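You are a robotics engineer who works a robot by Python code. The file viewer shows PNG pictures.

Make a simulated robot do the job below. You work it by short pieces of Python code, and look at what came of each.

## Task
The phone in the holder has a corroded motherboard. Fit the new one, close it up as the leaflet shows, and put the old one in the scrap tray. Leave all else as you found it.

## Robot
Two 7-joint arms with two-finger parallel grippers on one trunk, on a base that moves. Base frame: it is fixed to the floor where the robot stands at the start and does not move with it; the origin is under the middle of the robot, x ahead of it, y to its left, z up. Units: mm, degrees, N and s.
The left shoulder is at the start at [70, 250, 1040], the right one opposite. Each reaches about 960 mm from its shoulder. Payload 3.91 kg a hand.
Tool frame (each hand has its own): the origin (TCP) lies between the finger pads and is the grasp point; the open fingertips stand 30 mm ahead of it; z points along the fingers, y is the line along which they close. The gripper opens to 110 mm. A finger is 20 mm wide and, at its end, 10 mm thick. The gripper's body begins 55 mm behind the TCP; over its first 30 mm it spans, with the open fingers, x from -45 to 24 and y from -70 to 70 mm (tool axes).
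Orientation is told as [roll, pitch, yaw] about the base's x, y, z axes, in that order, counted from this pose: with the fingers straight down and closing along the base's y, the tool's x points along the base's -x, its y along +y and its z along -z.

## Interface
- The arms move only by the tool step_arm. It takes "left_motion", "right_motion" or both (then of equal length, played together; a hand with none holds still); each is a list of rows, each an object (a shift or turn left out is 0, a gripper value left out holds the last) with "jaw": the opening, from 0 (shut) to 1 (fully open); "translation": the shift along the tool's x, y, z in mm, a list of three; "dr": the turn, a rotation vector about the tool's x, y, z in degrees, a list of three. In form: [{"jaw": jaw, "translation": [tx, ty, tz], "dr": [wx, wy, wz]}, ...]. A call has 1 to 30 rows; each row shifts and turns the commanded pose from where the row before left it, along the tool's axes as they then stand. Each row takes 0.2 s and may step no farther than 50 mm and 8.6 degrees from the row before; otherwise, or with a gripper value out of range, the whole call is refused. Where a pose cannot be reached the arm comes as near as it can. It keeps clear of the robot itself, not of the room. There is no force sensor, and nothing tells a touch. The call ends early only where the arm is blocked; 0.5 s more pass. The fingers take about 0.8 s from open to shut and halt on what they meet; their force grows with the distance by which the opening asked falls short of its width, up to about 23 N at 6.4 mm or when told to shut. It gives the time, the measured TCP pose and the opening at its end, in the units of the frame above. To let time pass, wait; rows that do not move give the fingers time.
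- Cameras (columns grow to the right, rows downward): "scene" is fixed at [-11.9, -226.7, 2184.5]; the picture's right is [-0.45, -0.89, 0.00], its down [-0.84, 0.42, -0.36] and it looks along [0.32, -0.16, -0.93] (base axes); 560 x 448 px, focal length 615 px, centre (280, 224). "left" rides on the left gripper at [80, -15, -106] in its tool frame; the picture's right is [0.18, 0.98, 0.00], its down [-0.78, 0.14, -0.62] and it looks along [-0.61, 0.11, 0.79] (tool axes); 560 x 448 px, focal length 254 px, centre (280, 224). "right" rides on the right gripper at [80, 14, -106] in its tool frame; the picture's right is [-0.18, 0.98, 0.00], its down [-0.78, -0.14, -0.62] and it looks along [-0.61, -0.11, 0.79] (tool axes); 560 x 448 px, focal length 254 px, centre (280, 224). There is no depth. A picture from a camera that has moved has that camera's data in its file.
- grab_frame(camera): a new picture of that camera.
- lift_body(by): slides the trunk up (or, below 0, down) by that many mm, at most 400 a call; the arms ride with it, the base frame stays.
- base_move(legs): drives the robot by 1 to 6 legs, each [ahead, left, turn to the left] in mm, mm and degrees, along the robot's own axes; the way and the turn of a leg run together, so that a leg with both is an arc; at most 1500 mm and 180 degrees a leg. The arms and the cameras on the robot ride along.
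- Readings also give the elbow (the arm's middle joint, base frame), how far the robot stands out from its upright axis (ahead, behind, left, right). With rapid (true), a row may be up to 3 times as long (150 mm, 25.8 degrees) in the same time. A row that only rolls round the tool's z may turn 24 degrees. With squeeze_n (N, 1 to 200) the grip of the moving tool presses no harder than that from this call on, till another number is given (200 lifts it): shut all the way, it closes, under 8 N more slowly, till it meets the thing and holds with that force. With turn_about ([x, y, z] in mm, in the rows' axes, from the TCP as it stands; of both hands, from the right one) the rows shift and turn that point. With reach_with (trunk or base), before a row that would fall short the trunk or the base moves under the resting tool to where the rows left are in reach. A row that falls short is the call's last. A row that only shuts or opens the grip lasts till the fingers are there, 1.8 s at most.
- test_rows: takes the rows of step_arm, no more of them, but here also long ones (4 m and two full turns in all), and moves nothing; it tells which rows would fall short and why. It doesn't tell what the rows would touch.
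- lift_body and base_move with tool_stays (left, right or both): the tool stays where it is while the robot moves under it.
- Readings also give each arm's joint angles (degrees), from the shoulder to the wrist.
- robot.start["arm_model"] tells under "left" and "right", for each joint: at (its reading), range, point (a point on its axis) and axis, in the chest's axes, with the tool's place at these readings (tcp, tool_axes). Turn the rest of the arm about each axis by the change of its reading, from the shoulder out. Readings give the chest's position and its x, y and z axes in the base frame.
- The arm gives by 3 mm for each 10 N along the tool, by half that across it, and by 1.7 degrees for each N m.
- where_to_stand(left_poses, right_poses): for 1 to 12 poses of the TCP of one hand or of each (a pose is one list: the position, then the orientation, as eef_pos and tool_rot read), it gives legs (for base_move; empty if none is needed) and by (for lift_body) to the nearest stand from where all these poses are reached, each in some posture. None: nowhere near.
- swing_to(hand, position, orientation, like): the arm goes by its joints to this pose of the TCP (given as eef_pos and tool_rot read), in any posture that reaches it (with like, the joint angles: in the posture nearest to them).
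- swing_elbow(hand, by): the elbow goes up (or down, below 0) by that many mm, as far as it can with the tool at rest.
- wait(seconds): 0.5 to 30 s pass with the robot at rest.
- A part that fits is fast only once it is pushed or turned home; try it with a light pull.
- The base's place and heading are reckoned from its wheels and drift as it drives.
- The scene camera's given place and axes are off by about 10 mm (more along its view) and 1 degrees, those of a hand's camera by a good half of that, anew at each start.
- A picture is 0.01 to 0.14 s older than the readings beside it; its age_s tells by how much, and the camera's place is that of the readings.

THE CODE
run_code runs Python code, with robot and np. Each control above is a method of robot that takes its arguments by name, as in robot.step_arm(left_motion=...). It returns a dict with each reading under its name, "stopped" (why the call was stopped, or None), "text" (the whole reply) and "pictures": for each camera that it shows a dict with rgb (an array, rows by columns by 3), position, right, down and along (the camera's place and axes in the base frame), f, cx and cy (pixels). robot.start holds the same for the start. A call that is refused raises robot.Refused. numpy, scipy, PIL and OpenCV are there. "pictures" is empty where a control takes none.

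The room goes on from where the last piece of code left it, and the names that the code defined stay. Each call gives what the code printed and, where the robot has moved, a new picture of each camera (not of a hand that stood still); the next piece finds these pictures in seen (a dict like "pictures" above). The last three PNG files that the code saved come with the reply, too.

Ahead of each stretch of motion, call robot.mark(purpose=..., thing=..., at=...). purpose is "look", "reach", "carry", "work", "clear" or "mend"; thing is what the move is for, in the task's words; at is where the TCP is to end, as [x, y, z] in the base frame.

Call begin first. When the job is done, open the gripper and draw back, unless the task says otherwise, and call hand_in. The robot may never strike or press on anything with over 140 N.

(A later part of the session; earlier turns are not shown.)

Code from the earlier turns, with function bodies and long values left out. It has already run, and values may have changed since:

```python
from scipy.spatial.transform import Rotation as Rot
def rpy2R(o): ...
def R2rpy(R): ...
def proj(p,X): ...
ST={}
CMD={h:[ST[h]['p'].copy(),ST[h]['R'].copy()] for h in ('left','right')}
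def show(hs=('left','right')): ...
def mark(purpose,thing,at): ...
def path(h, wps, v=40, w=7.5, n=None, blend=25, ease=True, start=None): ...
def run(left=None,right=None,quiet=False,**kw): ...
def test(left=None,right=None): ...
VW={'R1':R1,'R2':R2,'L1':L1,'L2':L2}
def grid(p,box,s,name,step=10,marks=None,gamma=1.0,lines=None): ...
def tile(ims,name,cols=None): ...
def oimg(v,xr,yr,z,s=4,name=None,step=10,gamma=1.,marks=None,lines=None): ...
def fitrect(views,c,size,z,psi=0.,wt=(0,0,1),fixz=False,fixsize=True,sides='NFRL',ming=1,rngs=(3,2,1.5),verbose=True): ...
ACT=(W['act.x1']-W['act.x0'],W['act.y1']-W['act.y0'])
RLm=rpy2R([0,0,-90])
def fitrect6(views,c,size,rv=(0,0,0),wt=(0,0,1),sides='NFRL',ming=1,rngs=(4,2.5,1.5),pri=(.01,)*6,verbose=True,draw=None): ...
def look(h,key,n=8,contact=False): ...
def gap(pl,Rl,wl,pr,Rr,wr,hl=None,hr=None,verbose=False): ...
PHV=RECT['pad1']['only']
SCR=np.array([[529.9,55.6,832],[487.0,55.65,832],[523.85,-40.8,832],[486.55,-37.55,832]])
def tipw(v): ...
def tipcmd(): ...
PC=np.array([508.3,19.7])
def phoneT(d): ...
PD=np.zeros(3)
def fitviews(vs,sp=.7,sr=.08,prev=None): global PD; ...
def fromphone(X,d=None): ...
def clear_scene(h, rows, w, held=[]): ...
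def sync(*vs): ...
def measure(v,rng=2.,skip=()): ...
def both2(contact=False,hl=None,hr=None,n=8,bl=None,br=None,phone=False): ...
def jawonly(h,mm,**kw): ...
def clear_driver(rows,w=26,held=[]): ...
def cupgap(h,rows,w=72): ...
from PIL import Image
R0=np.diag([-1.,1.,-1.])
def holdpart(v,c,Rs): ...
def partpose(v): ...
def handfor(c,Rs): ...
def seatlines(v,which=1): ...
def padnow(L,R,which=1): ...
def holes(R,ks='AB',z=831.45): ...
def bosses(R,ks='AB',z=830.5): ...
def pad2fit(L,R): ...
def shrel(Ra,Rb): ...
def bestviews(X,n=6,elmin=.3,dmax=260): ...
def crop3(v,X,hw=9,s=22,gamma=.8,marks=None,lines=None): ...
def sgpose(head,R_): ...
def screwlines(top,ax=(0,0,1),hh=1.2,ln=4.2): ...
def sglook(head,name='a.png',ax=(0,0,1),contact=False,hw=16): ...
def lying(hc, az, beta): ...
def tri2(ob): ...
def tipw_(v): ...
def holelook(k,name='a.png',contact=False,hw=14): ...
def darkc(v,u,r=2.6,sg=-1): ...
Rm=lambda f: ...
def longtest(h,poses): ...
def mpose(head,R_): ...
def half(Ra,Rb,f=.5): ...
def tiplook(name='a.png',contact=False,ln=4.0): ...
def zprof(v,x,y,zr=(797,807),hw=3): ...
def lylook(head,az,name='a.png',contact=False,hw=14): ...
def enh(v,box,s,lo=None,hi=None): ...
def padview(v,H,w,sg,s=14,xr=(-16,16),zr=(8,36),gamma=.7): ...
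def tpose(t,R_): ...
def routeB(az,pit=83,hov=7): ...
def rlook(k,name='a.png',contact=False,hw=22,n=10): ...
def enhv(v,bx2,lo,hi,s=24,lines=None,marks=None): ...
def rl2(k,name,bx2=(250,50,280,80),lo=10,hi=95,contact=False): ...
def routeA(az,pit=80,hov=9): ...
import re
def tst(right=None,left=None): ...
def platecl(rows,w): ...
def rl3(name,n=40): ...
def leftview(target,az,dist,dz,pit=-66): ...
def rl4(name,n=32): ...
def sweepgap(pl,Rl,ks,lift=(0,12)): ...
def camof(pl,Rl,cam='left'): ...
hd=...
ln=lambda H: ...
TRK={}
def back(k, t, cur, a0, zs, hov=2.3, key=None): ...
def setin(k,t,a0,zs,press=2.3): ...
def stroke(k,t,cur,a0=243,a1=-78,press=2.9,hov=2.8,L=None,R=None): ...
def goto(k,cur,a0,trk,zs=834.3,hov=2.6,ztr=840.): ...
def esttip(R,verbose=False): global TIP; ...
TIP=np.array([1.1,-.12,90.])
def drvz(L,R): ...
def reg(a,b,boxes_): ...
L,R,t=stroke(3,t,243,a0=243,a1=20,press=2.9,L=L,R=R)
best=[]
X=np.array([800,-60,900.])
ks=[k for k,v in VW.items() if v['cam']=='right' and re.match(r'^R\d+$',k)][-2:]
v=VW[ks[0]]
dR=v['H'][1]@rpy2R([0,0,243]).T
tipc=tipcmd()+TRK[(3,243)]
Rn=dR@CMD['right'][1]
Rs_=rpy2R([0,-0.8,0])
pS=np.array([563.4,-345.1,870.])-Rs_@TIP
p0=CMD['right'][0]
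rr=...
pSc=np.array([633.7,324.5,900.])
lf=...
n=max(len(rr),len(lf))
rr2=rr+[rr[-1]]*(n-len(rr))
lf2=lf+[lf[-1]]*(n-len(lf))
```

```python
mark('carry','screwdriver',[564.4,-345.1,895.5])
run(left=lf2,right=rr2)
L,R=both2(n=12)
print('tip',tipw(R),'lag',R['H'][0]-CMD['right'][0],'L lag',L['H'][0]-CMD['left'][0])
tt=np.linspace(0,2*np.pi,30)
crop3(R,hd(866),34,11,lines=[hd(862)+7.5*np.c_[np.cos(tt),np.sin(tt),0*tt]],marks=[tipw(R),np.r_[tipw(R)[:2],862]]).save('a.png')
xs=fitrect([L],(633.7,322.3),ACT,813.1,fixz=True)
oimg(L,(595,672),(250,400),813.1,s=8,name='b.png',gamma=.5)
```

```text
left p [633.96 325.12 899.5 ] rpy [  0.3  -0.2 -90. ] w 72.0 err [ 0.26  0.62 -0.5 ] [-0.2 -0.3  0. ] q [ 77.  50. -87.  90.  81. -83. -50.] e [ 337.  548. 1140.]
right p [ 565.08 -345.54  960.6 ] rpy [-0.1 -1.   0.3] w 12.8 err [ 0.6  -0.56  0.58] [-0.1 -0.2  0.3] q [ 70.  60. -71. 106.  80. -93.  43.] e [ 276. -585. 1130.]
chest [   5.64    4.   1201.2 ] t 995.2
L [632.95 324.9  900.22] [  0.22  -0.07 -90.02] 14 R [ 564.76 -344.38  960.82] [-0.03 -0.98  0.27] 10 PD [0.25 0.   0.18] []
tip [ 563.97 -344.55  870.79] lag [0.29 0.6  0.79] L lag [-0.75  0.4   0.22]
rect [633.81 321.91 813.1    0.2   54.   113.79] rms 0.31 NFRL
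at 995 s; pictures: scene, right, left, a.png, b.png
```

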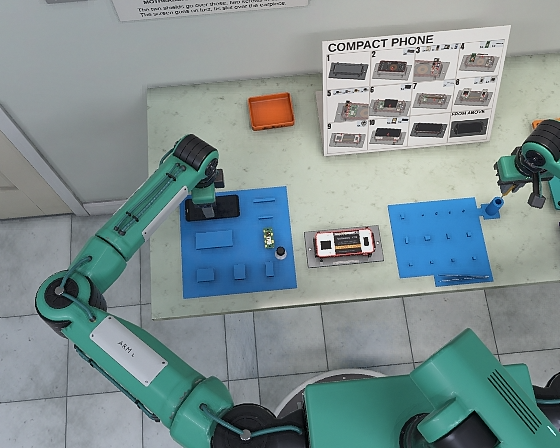

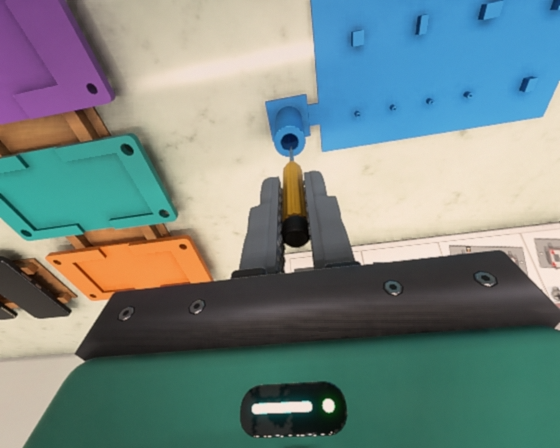

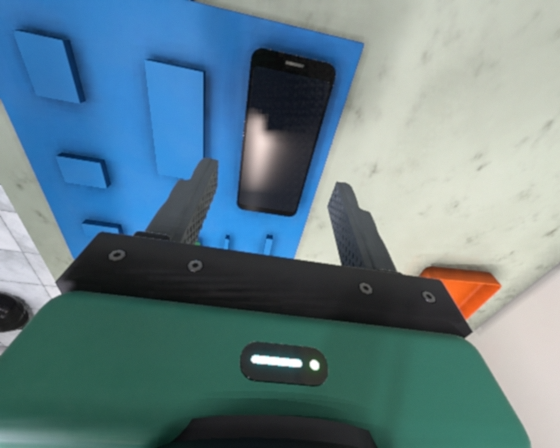

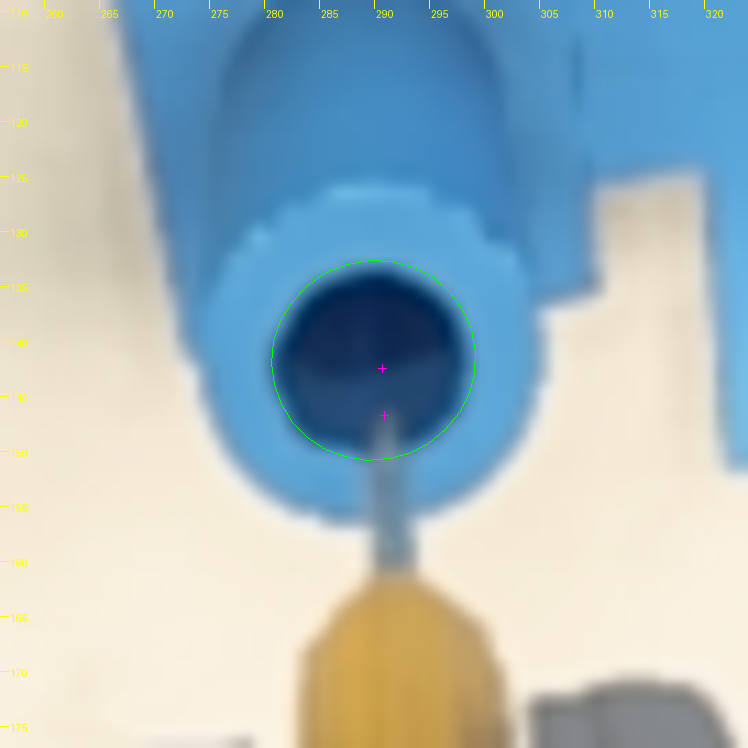

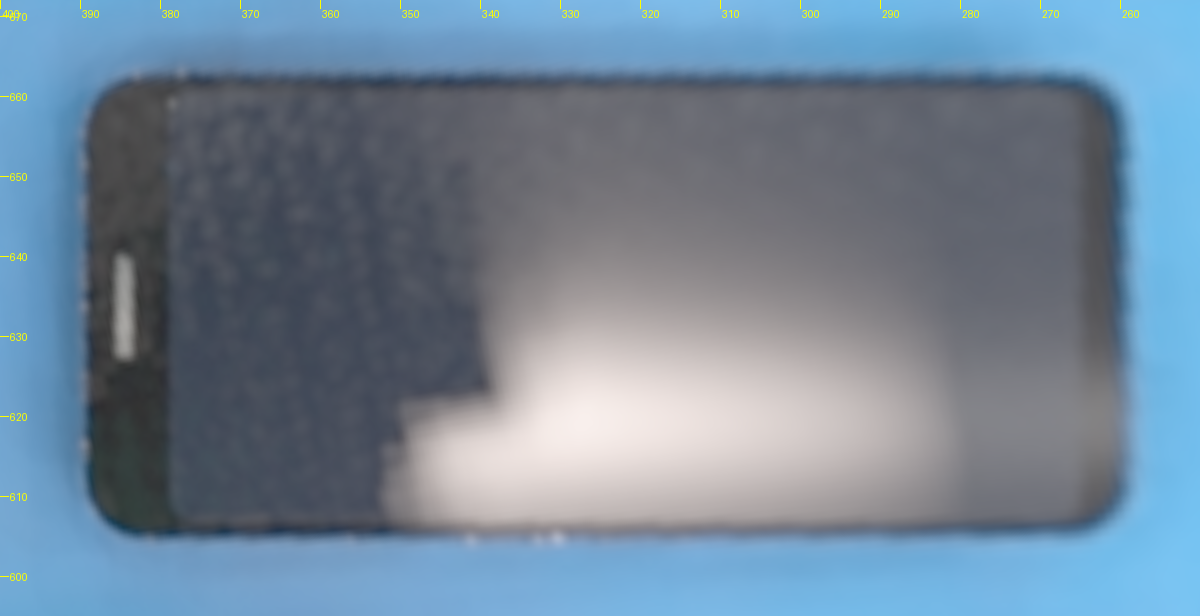

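```python
p_=CMD['right'][0]-[.45,.55,0];pe=p_+[0,0,895.2-R['H'][0][2]]
run(right=path('right',[(p_+[0,0,-20],Rs_),(pe,Rs_)],v=13,blend=8),quiet=True)
L,R=both2(contact='right');print(R['H'][0]-CMD['right'][0])
H=R['H'];tile([crop3(R,H[0]+[0,0,-5],55,6.5,marks=[hd(862)]),crop3(VW['R30'],VW['R30']['H'][0]+[0,0,-5],55,6.5,marks=[hd(862)])],'a.png')
early=[k for k,v in VW.items() if re.match(r'^[LR]\d+$',k) and int(k[1:])<=17 and 'H' in v]
for k in early: print(k,VW[k]['position'].round(),proj(VW[k],[508,19,834]).round(),end=' | ')
```

```text
L [633.11 324.57 899.94] [  0.22  -0.13 -90.03] 14 R [ 563.57 -346.04  895.53] [-0.09 -1.04  0.29] 1 PD [0.25 0.   0.18] []
[-0.46 -0.51  1.12]
R1 [ 652. -193. 1059.] [-106.  873.] | R2 [629. -77. 984.] [ 37. 969.] | L1 [ 672.  255. 1204.] [413. 508.] | L2 [ 440.  321. 1043.] [-170.   39.] | R3 [ 476.   -5. 1005.] [332.  81.] | L3 [ 433.  354. 1003.] [-327.   46.] | R4 [ 498. -230.  940.] [302. 226.] | L4 [421. 371. 981.] [-421.   68.] | L5 [420. 371. 957.] [-547.   78.] | L6 [427.   8. 994.] [277. 172.] | R6 [ 497. -231.  939.] [302. 227.] | L7 [427.   8. 996.] [276. 171.] | R7 [ 497. -231.  939.] [301. 227.] | L8 [427.   9. 989.] [275. 175.] | R8 [ 497. -231.  939.] [301. 227.] | L9 [427.   9. 990.] [275. 174.] | R9 [ 497. -231.  939.] [301. 227.] | L10 [427.   9. 989.] [275. 175.] | R10 [ 497. -231.  939.] [301. 227.] | L11 [427.   9. 990.] [275. 174.] | R11 [ 497. -231.  939.] [301. 227.] | L12 [496. 100. 989.] [277. 176.] | R12 [ 501. -150.  864.] [296. 198.] | L13 [497. 100. 989.] [276. 176.] | R13 [ 501. -150.  863.] [296. 198.] | L14 [496.  99. 995.] [276. 172.] | R14 [ 501. -150.  863.] [296. 196.] | L15 [496.  99. 995.] [276. 172.] | R15 [ 501. -150.  861.] [296. 198.] | L16 [496. 100. 994.] [276. 173.] | R16 [ 501. -149.  858.]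 [297. 202.] | L17 [496.  99. 998.] [277. 170.] | R17 [ 501. -150.  856.] [297. 205.] |
at 997 s; pictures: scene, right, a.png
```

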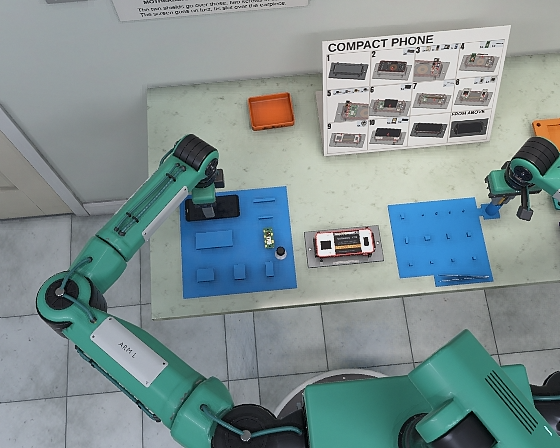

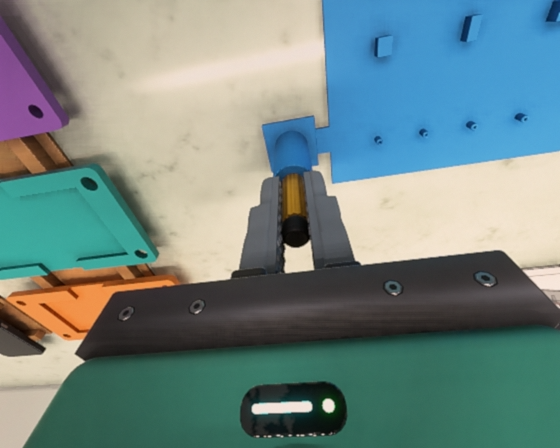

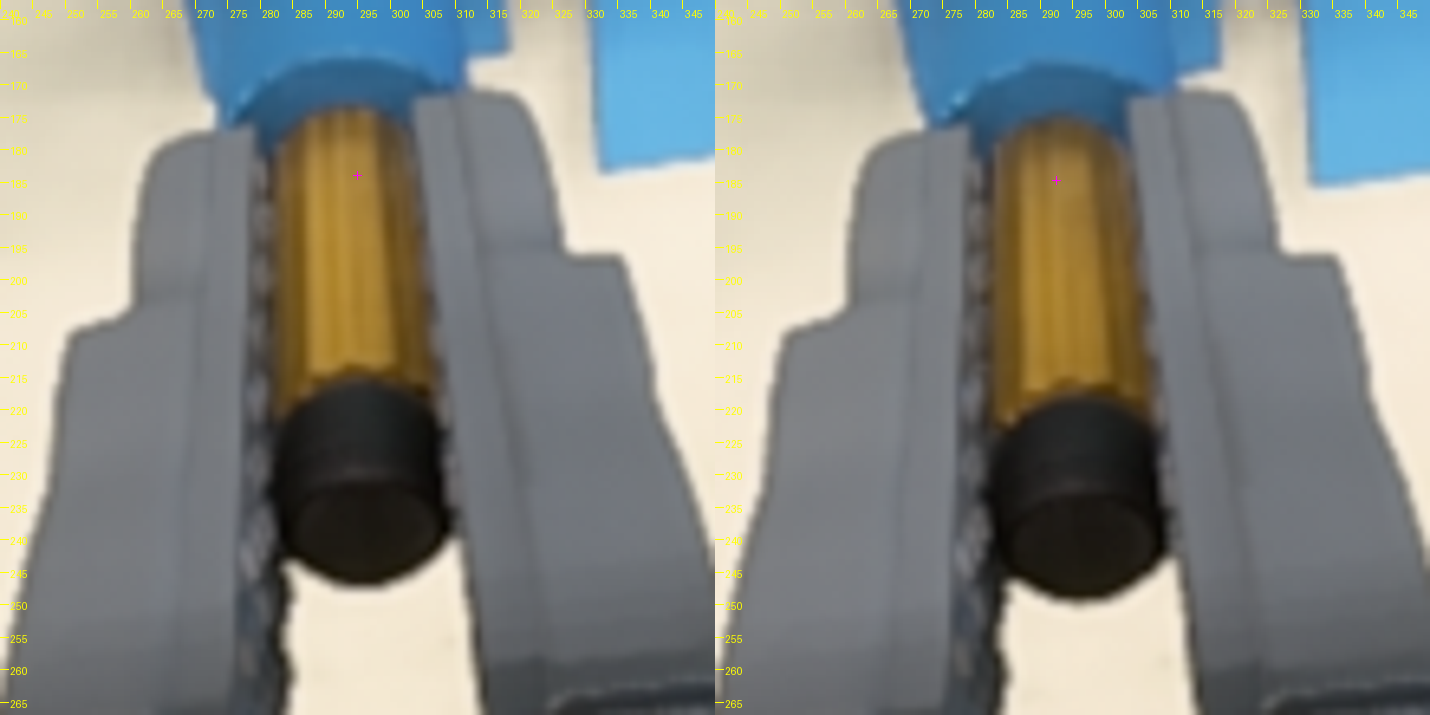

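```python
ims=[]
for k in ('R3','L6','L12'):
    v=VW[k];ims.append(oimg(v,(470,546),(-58,96),834.0,s=8,gamma=.5,step=5))
tile(ims,'b.png',cols=1)
print(PC,[ (k,PHV.count(k)) for k in ('R3','L6','L12')])
```

```text
[508.3  19.7] [('R3', 0), ('L6', 0), ('L12', 0)]
at 997 s; pictures: b.png
```

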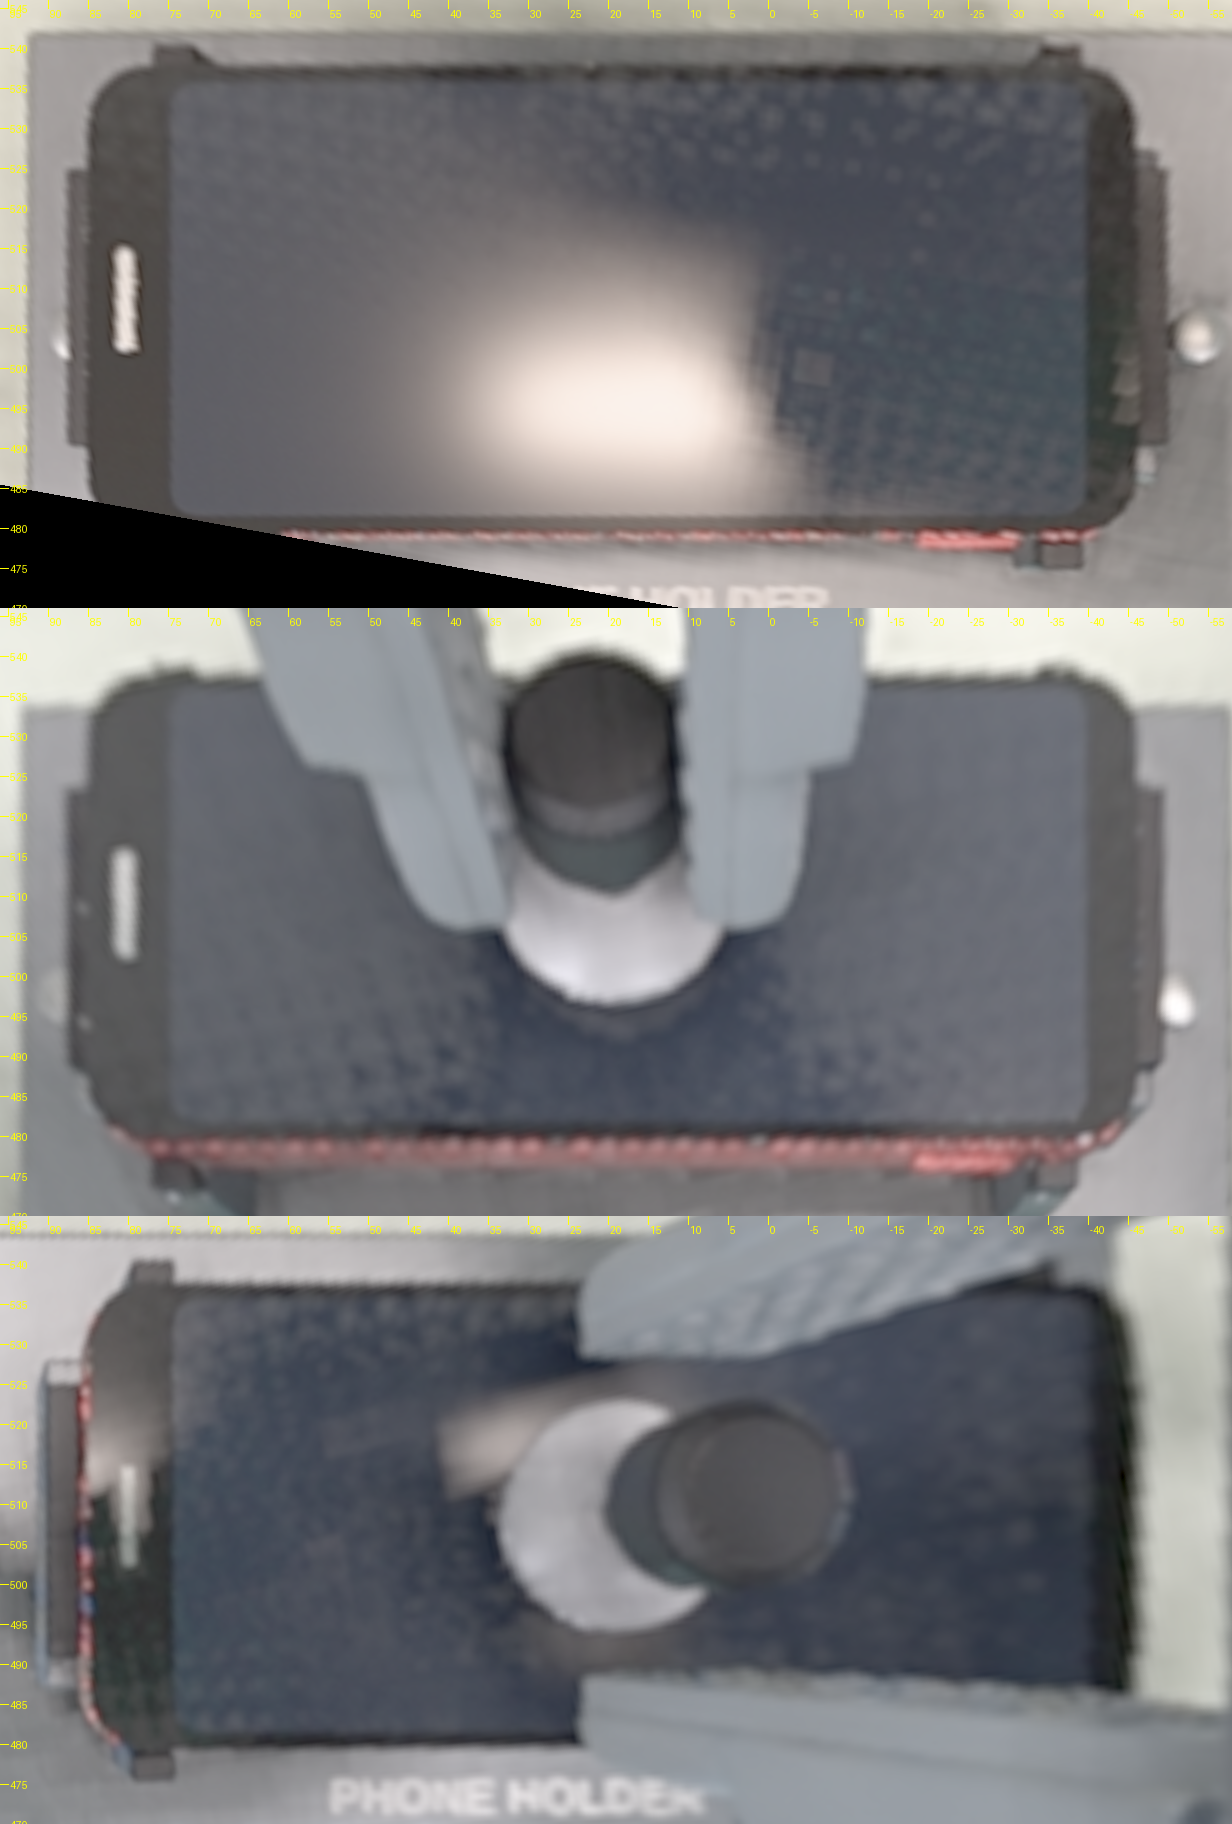

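```python
CMD['right'][0]=CMD['right'][0]+[0,0,0.4]
RRw=rpy2R([0,-60,95]);pRw=np.array([596,-150,850.])-RRw@[80,14,-106]
p0=CMD['right'][0]
rr=[(p0,Rs_,24),(p0+[0,0,1],Rs_,26)]+path('right',[(p0+[0,0,56],Rs_,30),(np.array([575,-270,975.]),rpy2R([0,-8,30]),10),(np.array([596,-110,925.]),rpy2R([0,-40,80]),0),(pRw,RRw,0)],v=32,w=8,blend=14,start=(p0+[0,0,1],Rs_))
cS0=np.array([633.81,324.06,813.1]);RLs=rpy2R([0,0,-89.8])
lagL=L['H'][0]-CMD['left'][0]
pLs=np.r_[cS0[:2],838.7]-lagL*[.6,.6,0]
lf=path('left',[(pLs+[0,0,12],RLs,68),(pLs,RLs,65)],v=14)
print(len(rr),len(lf),clear_driver(rr[:12],26),clear_scene('right',rr[-8:],0),pRw)
print('gap at the phone',gap(np.array([508.5,19.2,860]),RLm,66,pRw,RRw,0),gap(np.array([508.5,19.2,885]),RLm,66,pRw,RRw,0))
lf2=lf+[lf[-1]]*(len(rr)-len(lf));print(tst(rr,lf2))
```

```text
20 6 [1, 1, 1, 2, 8, 15, 30, 49, 68, 87, 103, 98] [(99, 111), (99, 105), (99, 99), (99, 92), (99, 78), (99, 63), (109, 37), (86, 22)] [598.46 -17.48 866.28]
gap at the phone 18.047124140425066 19.785888503513547
every row is in reach
at 997 s; pictures: scene
```

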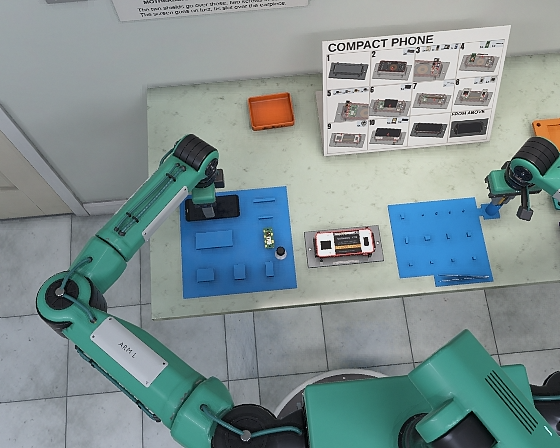

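```python
for a,b in zip(lf2,rr): print(a[0],R2rpy(a[1]),a[2],'|',b[0],R2rpy(b[1]),b[2])
```

```text
[633.76 324.44 893.87] [  0.     0.   -89.98] 68 | [ 564.03 -345.53  894.81] [ 0.  -0.8  0. ] 24
[633.87 324.32 881.61] [  0.     0.   -89.93] 68 | [ 564.03 -345.53  895.81] [ 0.  -0.8  0. ] 26
[633.98 324.21 869.35] [  0.     0.   -89.88] 68 | [ 564.03 -345.53  911.19] [ 0.  -0.8  0. ] 30
[634.08 324.11 857.09] [  0.     0.   -89.83] 68 | [ 564.09 -345.07  941.36] [ 0.  -0.8  0. ] 30
[634.17 324.02 844.83] [  0.    0.  -89.8] 65 | [ 565.98 -332.1   955.11] [ 0.28 -2.06  5.32] 10
[634.17 324.02 838.7 ] [  0.    0.  -89.8] 65 | [ 568.72 -313.25  961.15] [ 0.47 -3.87 12.79] 10
[634.17 324.02 838.7 ] [  0.    0.  -89.8] 65 | [ 571.45 -294.4   967.18] [ 0.42 -5.69 20.27] 10
[634.17 324.02 838.7 ] [  0.    0.  -89.8] 65 | [ 574.19 -275.51  972.93] [ 0.13 -7.48 27.78] 10
[634.17 324.02 838.7 ] [  0.    0.  -89.8] 65 | [ 576.94 -255.24  970.39] [  1.2  -10.81  34.29] 0
[634.17 324.02 838.7 ] [  0.    0.  -89.8] 65 | [ 579.68 -234.31  963.85] [  2.54 -14.92  40.36] 0
[634.17 324.02 838.7 ] [  0.    0.  -89.8] 65 | [ 582.43 -213.37  957.3 ] [  3.45 -19.15  46.47] 0
[634.17 324.02 838.7 ] [  0.    0.  -89.8] 65 | [ 585.18 -192.44  950.76] [  3.89 -23.45  52.68] 0
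[634.17 324.02 838.7 ] [  0.    0.  -89.8] 65 | [ 587.93 -171.51  944.22] [  3.81 -27.76  59.08] 0
[634.17 324.02 838.7 ] [  0.    0.  -89.8] 65 | [ 590.67 -150.58  937.68] [  3.17 -32.04  65.77] 0
[634.17 324.02 838.7 ] [  0.    0.  -89.8] 65 | [ 593.42 -129.64  931.14] [  1.88 -36.23  72.86] 0
[634.17 324.02 838.7 ] [  0.    0.  -89.8] 65 | [ 595.84 -107.9   923.  ] [  0.06 -40.34  80.22] 0
[634.17 324.02 838.7 ] [  0.    0.  -89.8] 65 | [596.73 -82.42 907.5 ] [  0.79 -45.95  83.89] 0
[634.17 324.02 838.7 ] [  0.    0.  -89.8] 65 | [597.42 -56.45 891.01] [  1.03 -51.58  87.88] 0
[634.17 324.02 838.7 ] [  0.    0.  -89.8] 65 | [598.11 -30.47 874.53] [  0.58 -57.2   92.42] 0
[634.17 324.02 838.7 ] [  0.    0.  -89.8] 65 | [598.46 -17.48 866.28] [  0. -60.  95.] 0
at 997 s; pictures: none, as the robot has not moved
```

```python
mark('reach','the screen',lf2[-1][0])
r=run(left=lf2,right=rr)
vl,vr=both2()
grid(vl,(0,0,560,448),2,'a1.png',step=0,gamma=.7);grid(vr,(0,0,560,448),2,'a2.png',step=0,gamma=.7)
```

```text
left p [633.91 325.53 839.7 ] rpy [  0.1  -0.2 -90. ] w 65.2 err [-0.26  1.51  1.  ] [-0.2 -0.1 -0.2] q [ 73.  49. -88.  87.  79. -78. -50.] e [ 339.  541. 1111.]
right p [597.28 -16.49 866.4 ] rpy [ -0.5 -60.1  95.4] w 0.2 err [-1.18  1.    0.12] [ 0.12 -0.24 -0.03] q [ 48.  31. -62.  87. 107. -56. -65.] e [ 341. -439.  968.]
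chest [   5.09    4.32 1193.9 ] t 1001.4
L [634.17 325.32 838.98] [  0.15  -0.1  -89.98] 7 R [597.15 -17.53 866.83] [ -0.34 -60.1   95.35] 4 PD [0.25 0.   0.18] []
at 1001 s; pictures: scene, right, left, a1.png, a2.png
```

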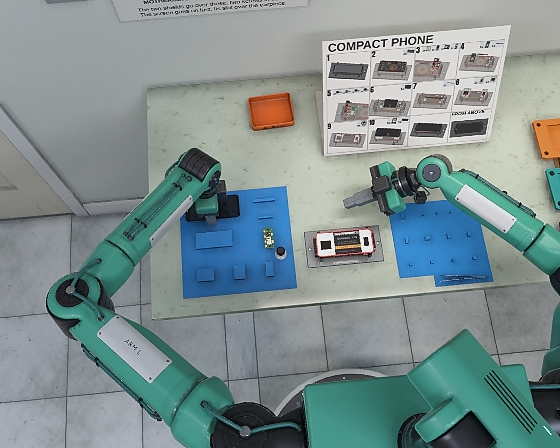

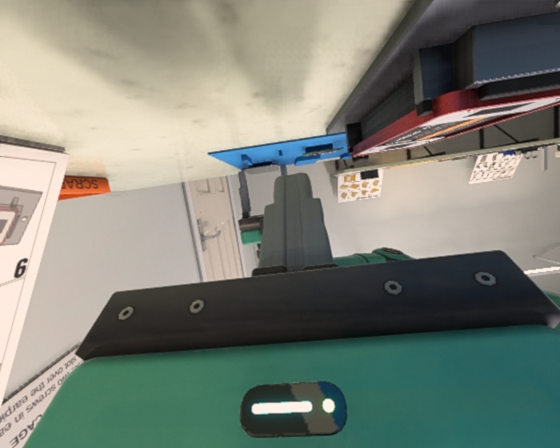

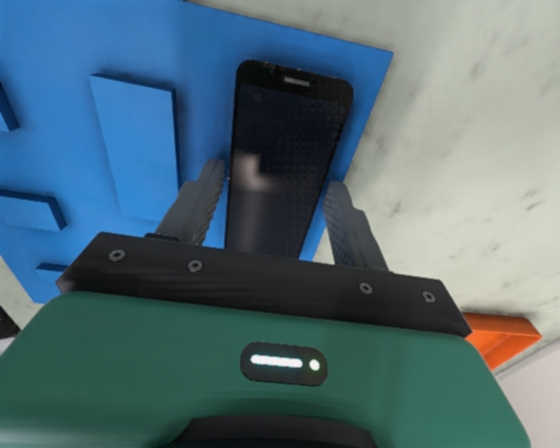

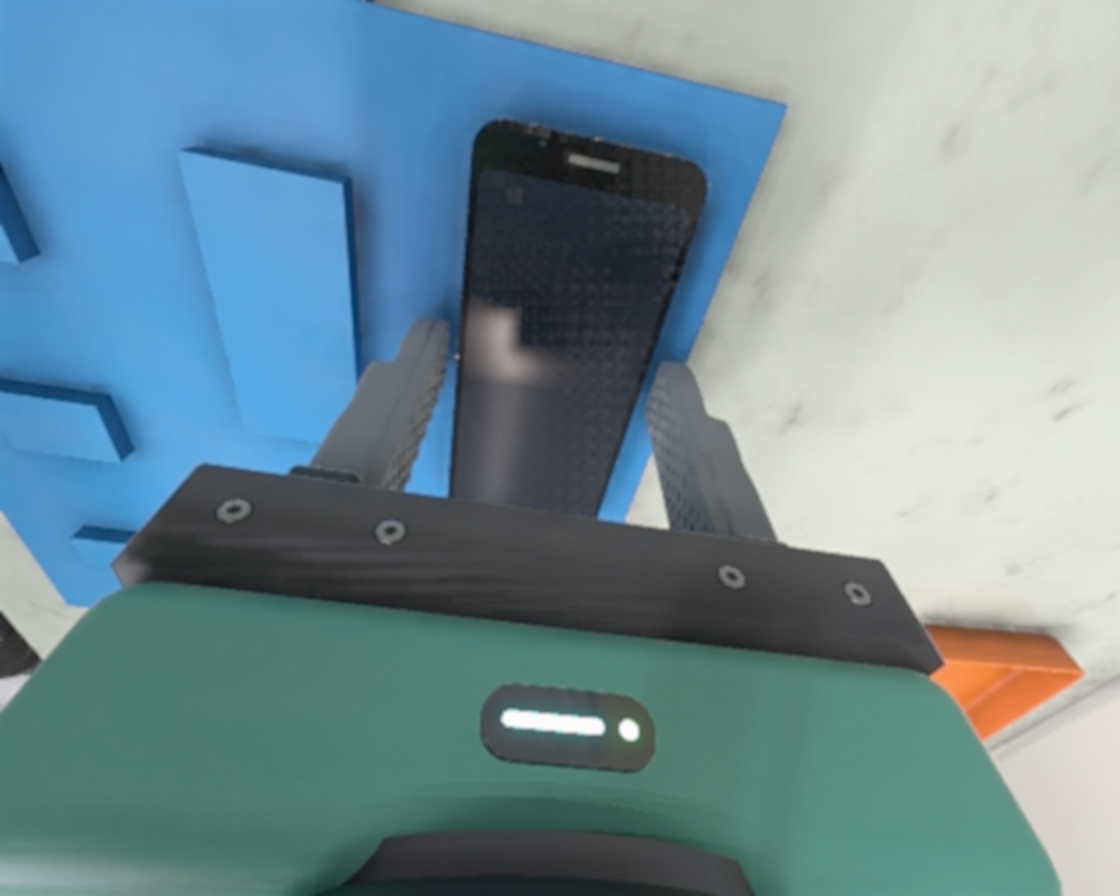

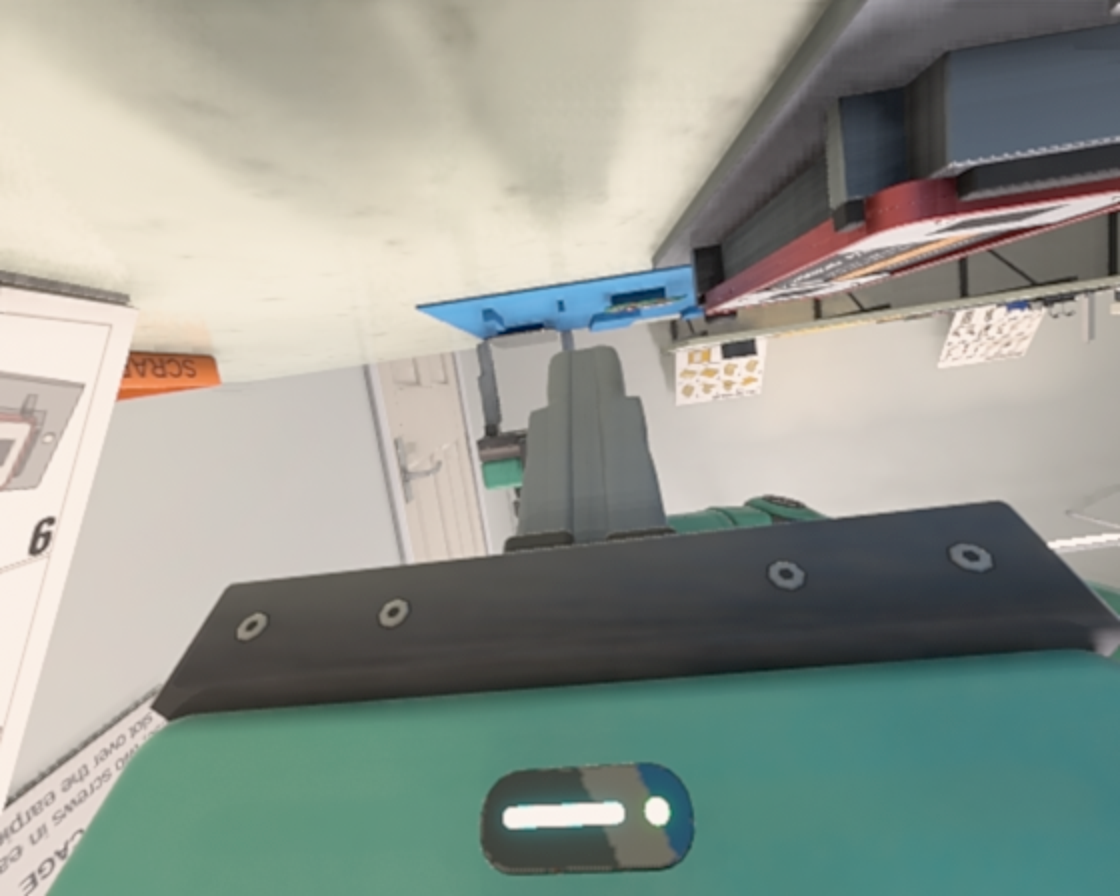

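```python
x=fitrect([vl],(633.81,321.91),ACT,813.1,fixz=True,sides='NFL')
x2=fitrect([vl],cS0,(57.7,130.5),813.1,fixz=True,sides='NFL',wt=(0,0,1))
oimg(vl,(590,680),(290,400),813.1,9,'a1.png',gamma=.5,lines=[[(633.81+a*28.85,324.06+b*65.25) for a,b in ((-1,-1),(-1,1),(1,1),(1,-1),(-1,-1))]])
print(vl['H'])
```

```text
rect [633.86 321.96 813.1    0.2   54.   113.79] rms 0.16 NFL
rect [631.51 324.06 813.1    0.09  57.7  130.5 ] rms 0.51 NF
(array([634.17, 325.32, 838.98]), array([[-0.,  1.,  0.],
       [ 1.,  0., -0.],
       [-0.,  0., -1.]]))
at 1001 s; pictures: a1.png
```

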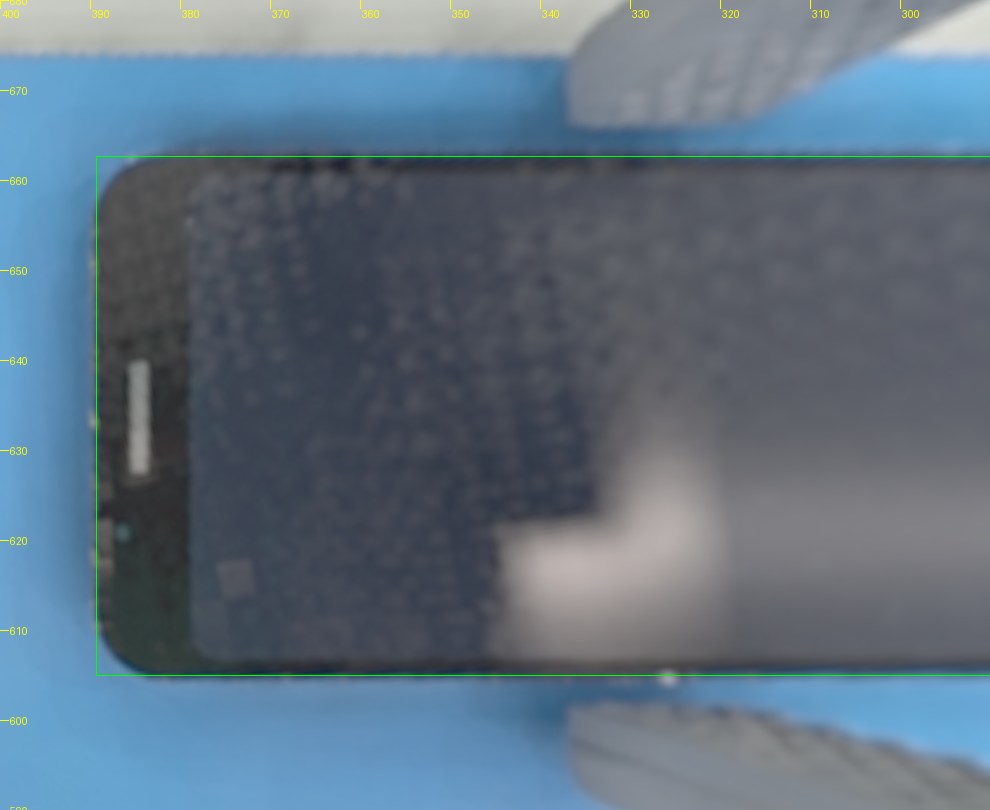

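```python
jawonly('left',54.6)
show(['left'])
v=look('left','scr_grip',8)
measure(v,3);fitviews([v]);measure(v,1.5);fitviews([v]);print(v['H'][0],R2rpy(v['H'][1]))
x=fitrect([v],(633.81,321.91),ACT,813.1,fixz=True,sides='NFL')
x6=fitrect6([v],(633.81,321.91,813.1),ACT,sides='NFL',pri=(.01,.01,.3,.3,.3,.01))
grid(v,(150,40,410,290),4,'a1.png',step=0,gamma=.6)
```

```text
left jaw 54.6 w 58.3 dt 0.7
left p [633.8  325.27 839.4 ] rpy [  0.   -0.2 -90. ] w 58.3 err [-0.37  1.25  0.7 ] [-0.2 -0.  -0.2] q [ 73.  48. -88.  87.  79. -78. -50.] e [ 339.  541. 1111.]
chest [   5.27    4.39 1193.8 ] t 1002.1
[633.98 324.88 838.82] [  0.04  -0.13 -89.98]
rect [633.95 321.33 813.1    0.12  54.   113.79] rms 0.14 NFL
rect [633.96 321.37 812.84   0.47  -0.15   0.16] rms 0.07 NFL
at 1002 s; pictures: scene, left, a1.png
```

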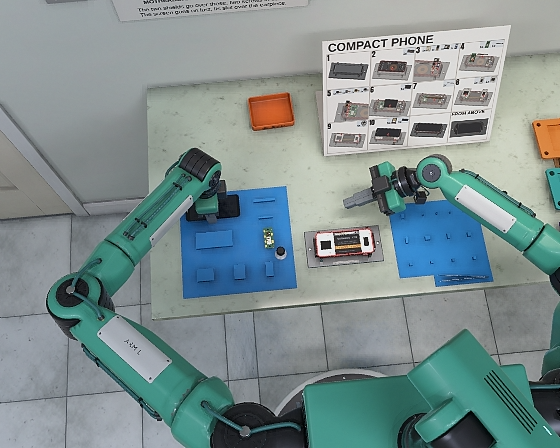

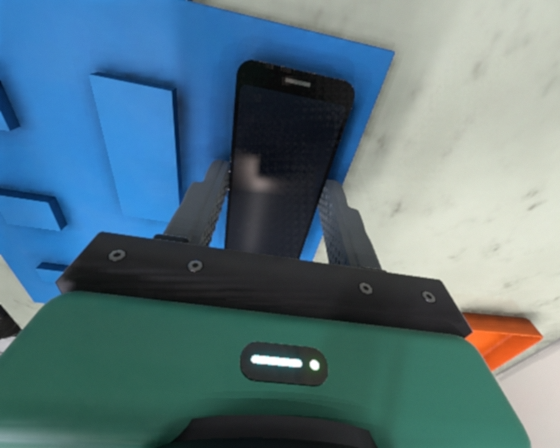

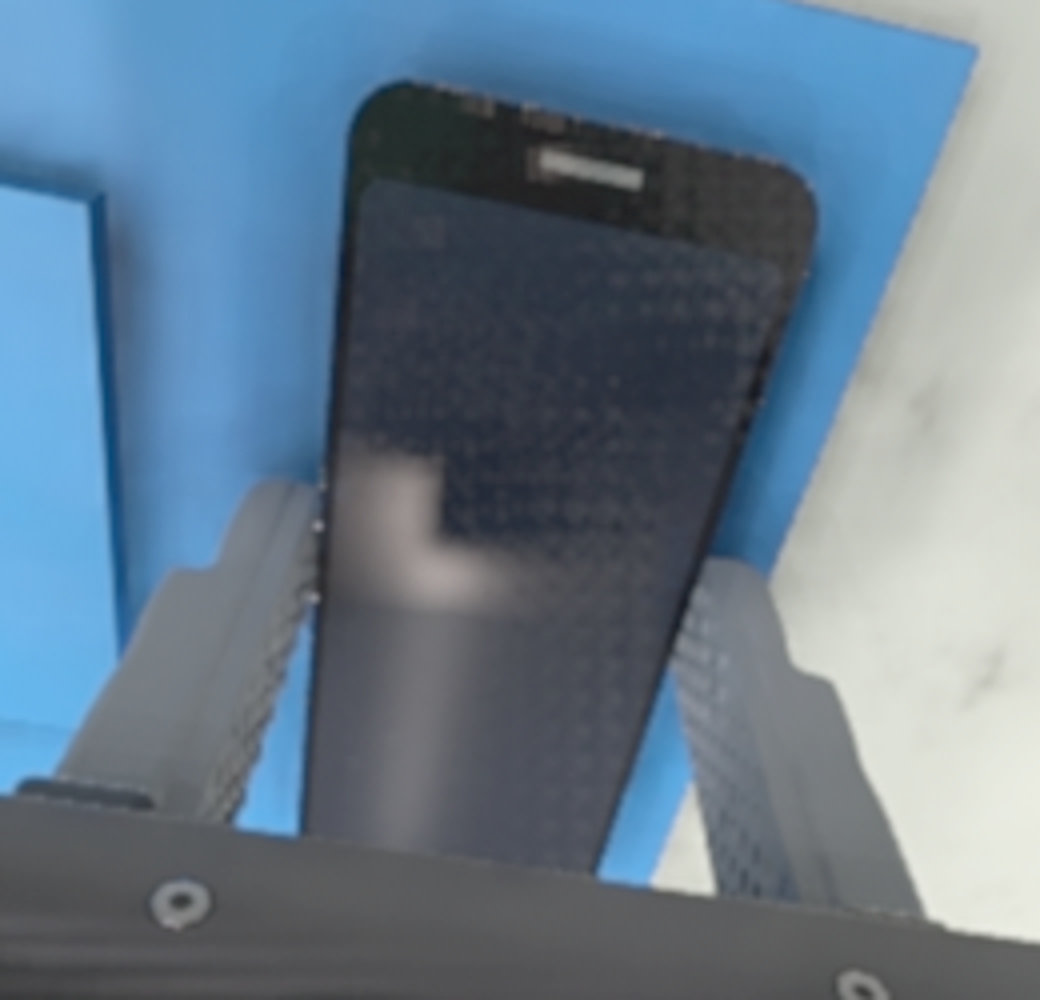

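```python
SHT=holdpart(v,(633.95,321.35,813.0),Rot.from_euler('z',0.14,degrees=True).as_matrix())
print(SHT[0])
tgtA=fromphone((508.5,17.06,834.5));Rph=phoneT(PD)[0]
pH_,RH_=handfor(tgtA,Rph);print(pH_,R2rpy(RH_))
mark('carry','the screen',pH_)
p0=CMD['left'][0].copy()
r=run(left=path('left',[(p0+[0,0,14],CMD['left'][1],None)],v=8))
v1=look('left','scr_lift',8)
for rg in (3,1.5): measure(v1,rg);fitviews([v1])
c_,R_=partpose(v1);print(c_,R2rpy(R_@R0) if False else '')
x6=fitrect6([v1],c_,ACT,sides='NFL',pri=(.01,.01,.3,.1,.1,.01))
tile([grid(v,(190,40,390,270),3,step=0,gamma=.6),grid(v1,(190,40,390,270),3,step=0,gamma=.6)],'a1.png')
```

```text
[-3.47 -0.05 25.83]
[508.79  20.6  860.32] [  0.04  -0.13 -89.94]
left p [633.44 325.35 853.9 ] rpy [  0.   -0.2 -90. ] w 58.3 err [-0.72  1.33  1.2 ] [-0.2 -0.  -0.2] q [ 74.  49. -88.  88.  80. -80. -50.] e [ 339.  541. 1116.]
chest [   5.27    4.39 1193.8 ] t 1003.8
[634.05 320.98 827.59] 
rect [634.02 321.   827.22   0.7   -0.83   0.19] rms 0.04 NFL
Traceback (most recent call last):
  File "code611", line 12, in <module>
    tile([grid(v,(190,40,390,270),3,step=0,gamma=.6),grid(v1,(190,40,390,270),3,step=0,gamma=.6)],'a1.png')
          ~~~~^^^^^^^^^^^^^^^^^^^^^^^^^^^^^^^^^^^^^^
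TypeError: grid() missing 1 required positional argument: 'name'
at 1004 s; pictures: scene, left
```

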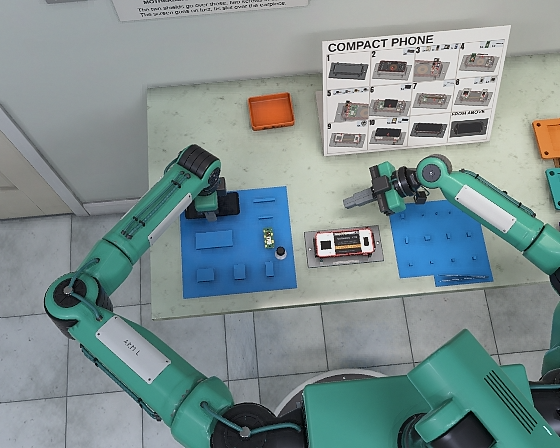

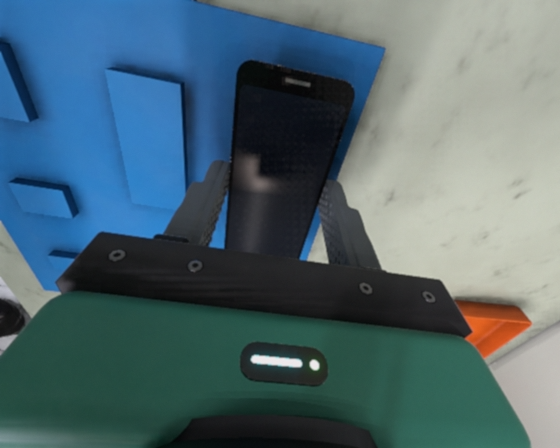

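```python
hov=pH_+[0,0,8]
p0=CMD['left'][0].copy()
wp=[(p0+[-6,-6,32],RH_,None),(np.r_[hov[0]+6,hov[1]+15,888],RH_,None),(hov+[0,-1.0,0]-[0,0,.7],RH_,None)]
lc=path('left',wp,v=26)
print(len(lc))
for q in lc: print(q[0],round(gap(q[0],q[1],58.3,ST['right']['p'],ST['right']['R'],0),1))
print(gap(pH_,RH_,66,ST['right']['p'],ST['right']['R'],0))
test(left=lc)
tile([grid(v,(190,40,390,270),3,None,step=0,gamma=.6),grid(v1,(190,40,390,270),3,None,step=0,gamma=.6)],'a1.png')
```

```text
16
[631.97 321.82 864.43] 267.8
[625.89 310.87 879.5 ] 261.2
[617.9  292.44 885.  ] 245.3
[608.86 269.92 885.26] 224.2
[599.81 247.39 885.53] 203.5
[590.77 224.87 885.79] 183.2
[581.73 202.35 886.05] 163.4
[572.69 179.83 886.31] 144.5
[563.65 157.31 886.58] 126.6
[554.61 134.79 886.84] 109.7
[545.57 112.26 887.1 ] 88.0
[536.53  89.74 887.37] 66.4
[527.49  67.22 887.63] 46.9
[518.88  45.67 885.58] 33.3
[511.53  26.9  876.92] 24.3
[508.79  19.6  867.62] 17.5
18.27541530374496
every row is in reach
at 1004 s; pictures: scene, a1.png
```

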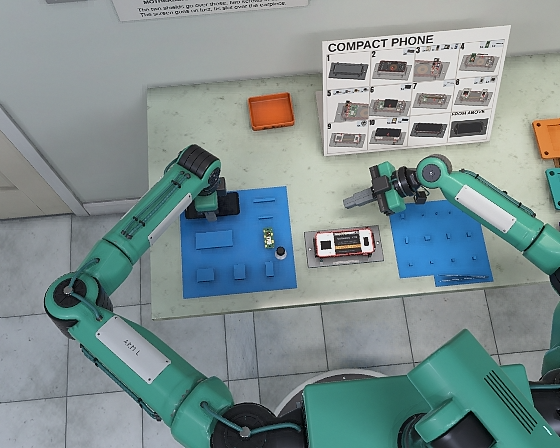

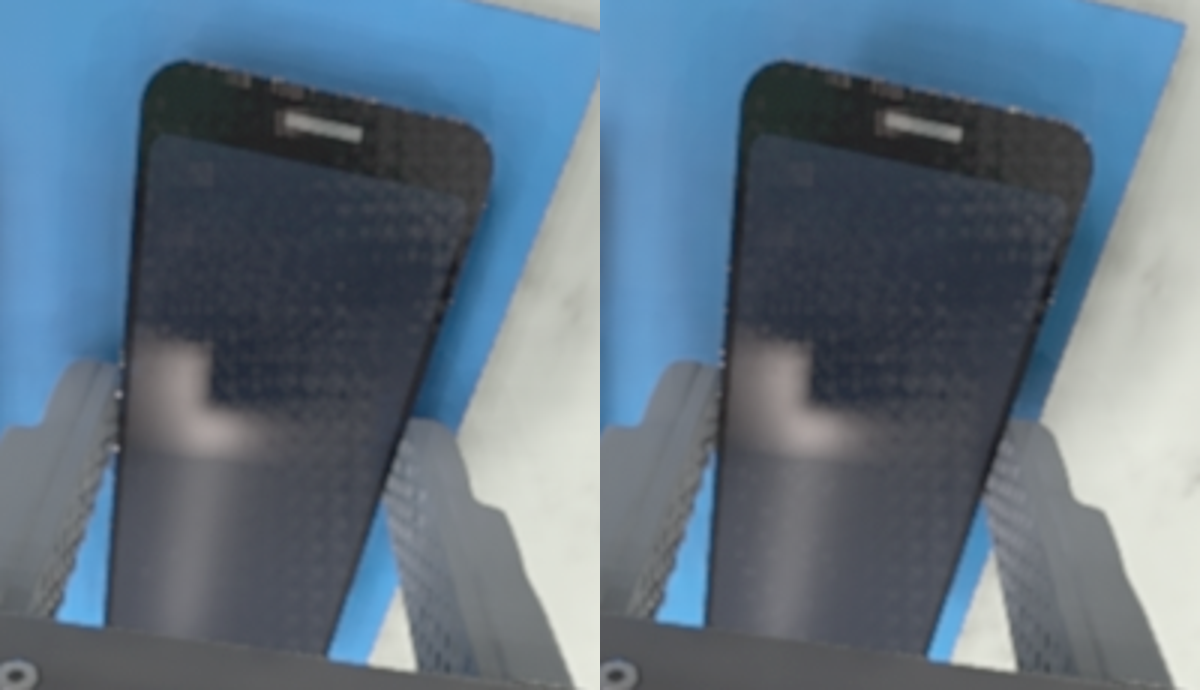

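```python
r=run(left=lc)
import inspect
vl,vr=both2()
grid(vl,(130,20,430,300),3.5,'a1.png',step=0,gamma=.6);grid(vr,(300,20,560,200),5,'a2.png',step=0,gamma=.6)
```

```text
left p [508.33  20.15 869.  ] rpy [  0.   -0.2 -90. ] w 58.3 err [-0.46  0.55  1.38] [-0.07  0.04 -0.06] q [ 73.  22. -90. 103.  73. -87.  -8.] e [ 434.  383. 1084.]
chest [   7.63    4.12 1193.7 ] t 1008.0
L [509.25  19.3  867.93] [ -0.    -0.1  -89.92] 4 R [597.66 -17.69 866.42] [ -0.24 -60.09  95.22] 5 PD [0.25 0.35 0.18] ['riyL']
at 1008 s; pictures: scene, left, a1.png, a2.png
```

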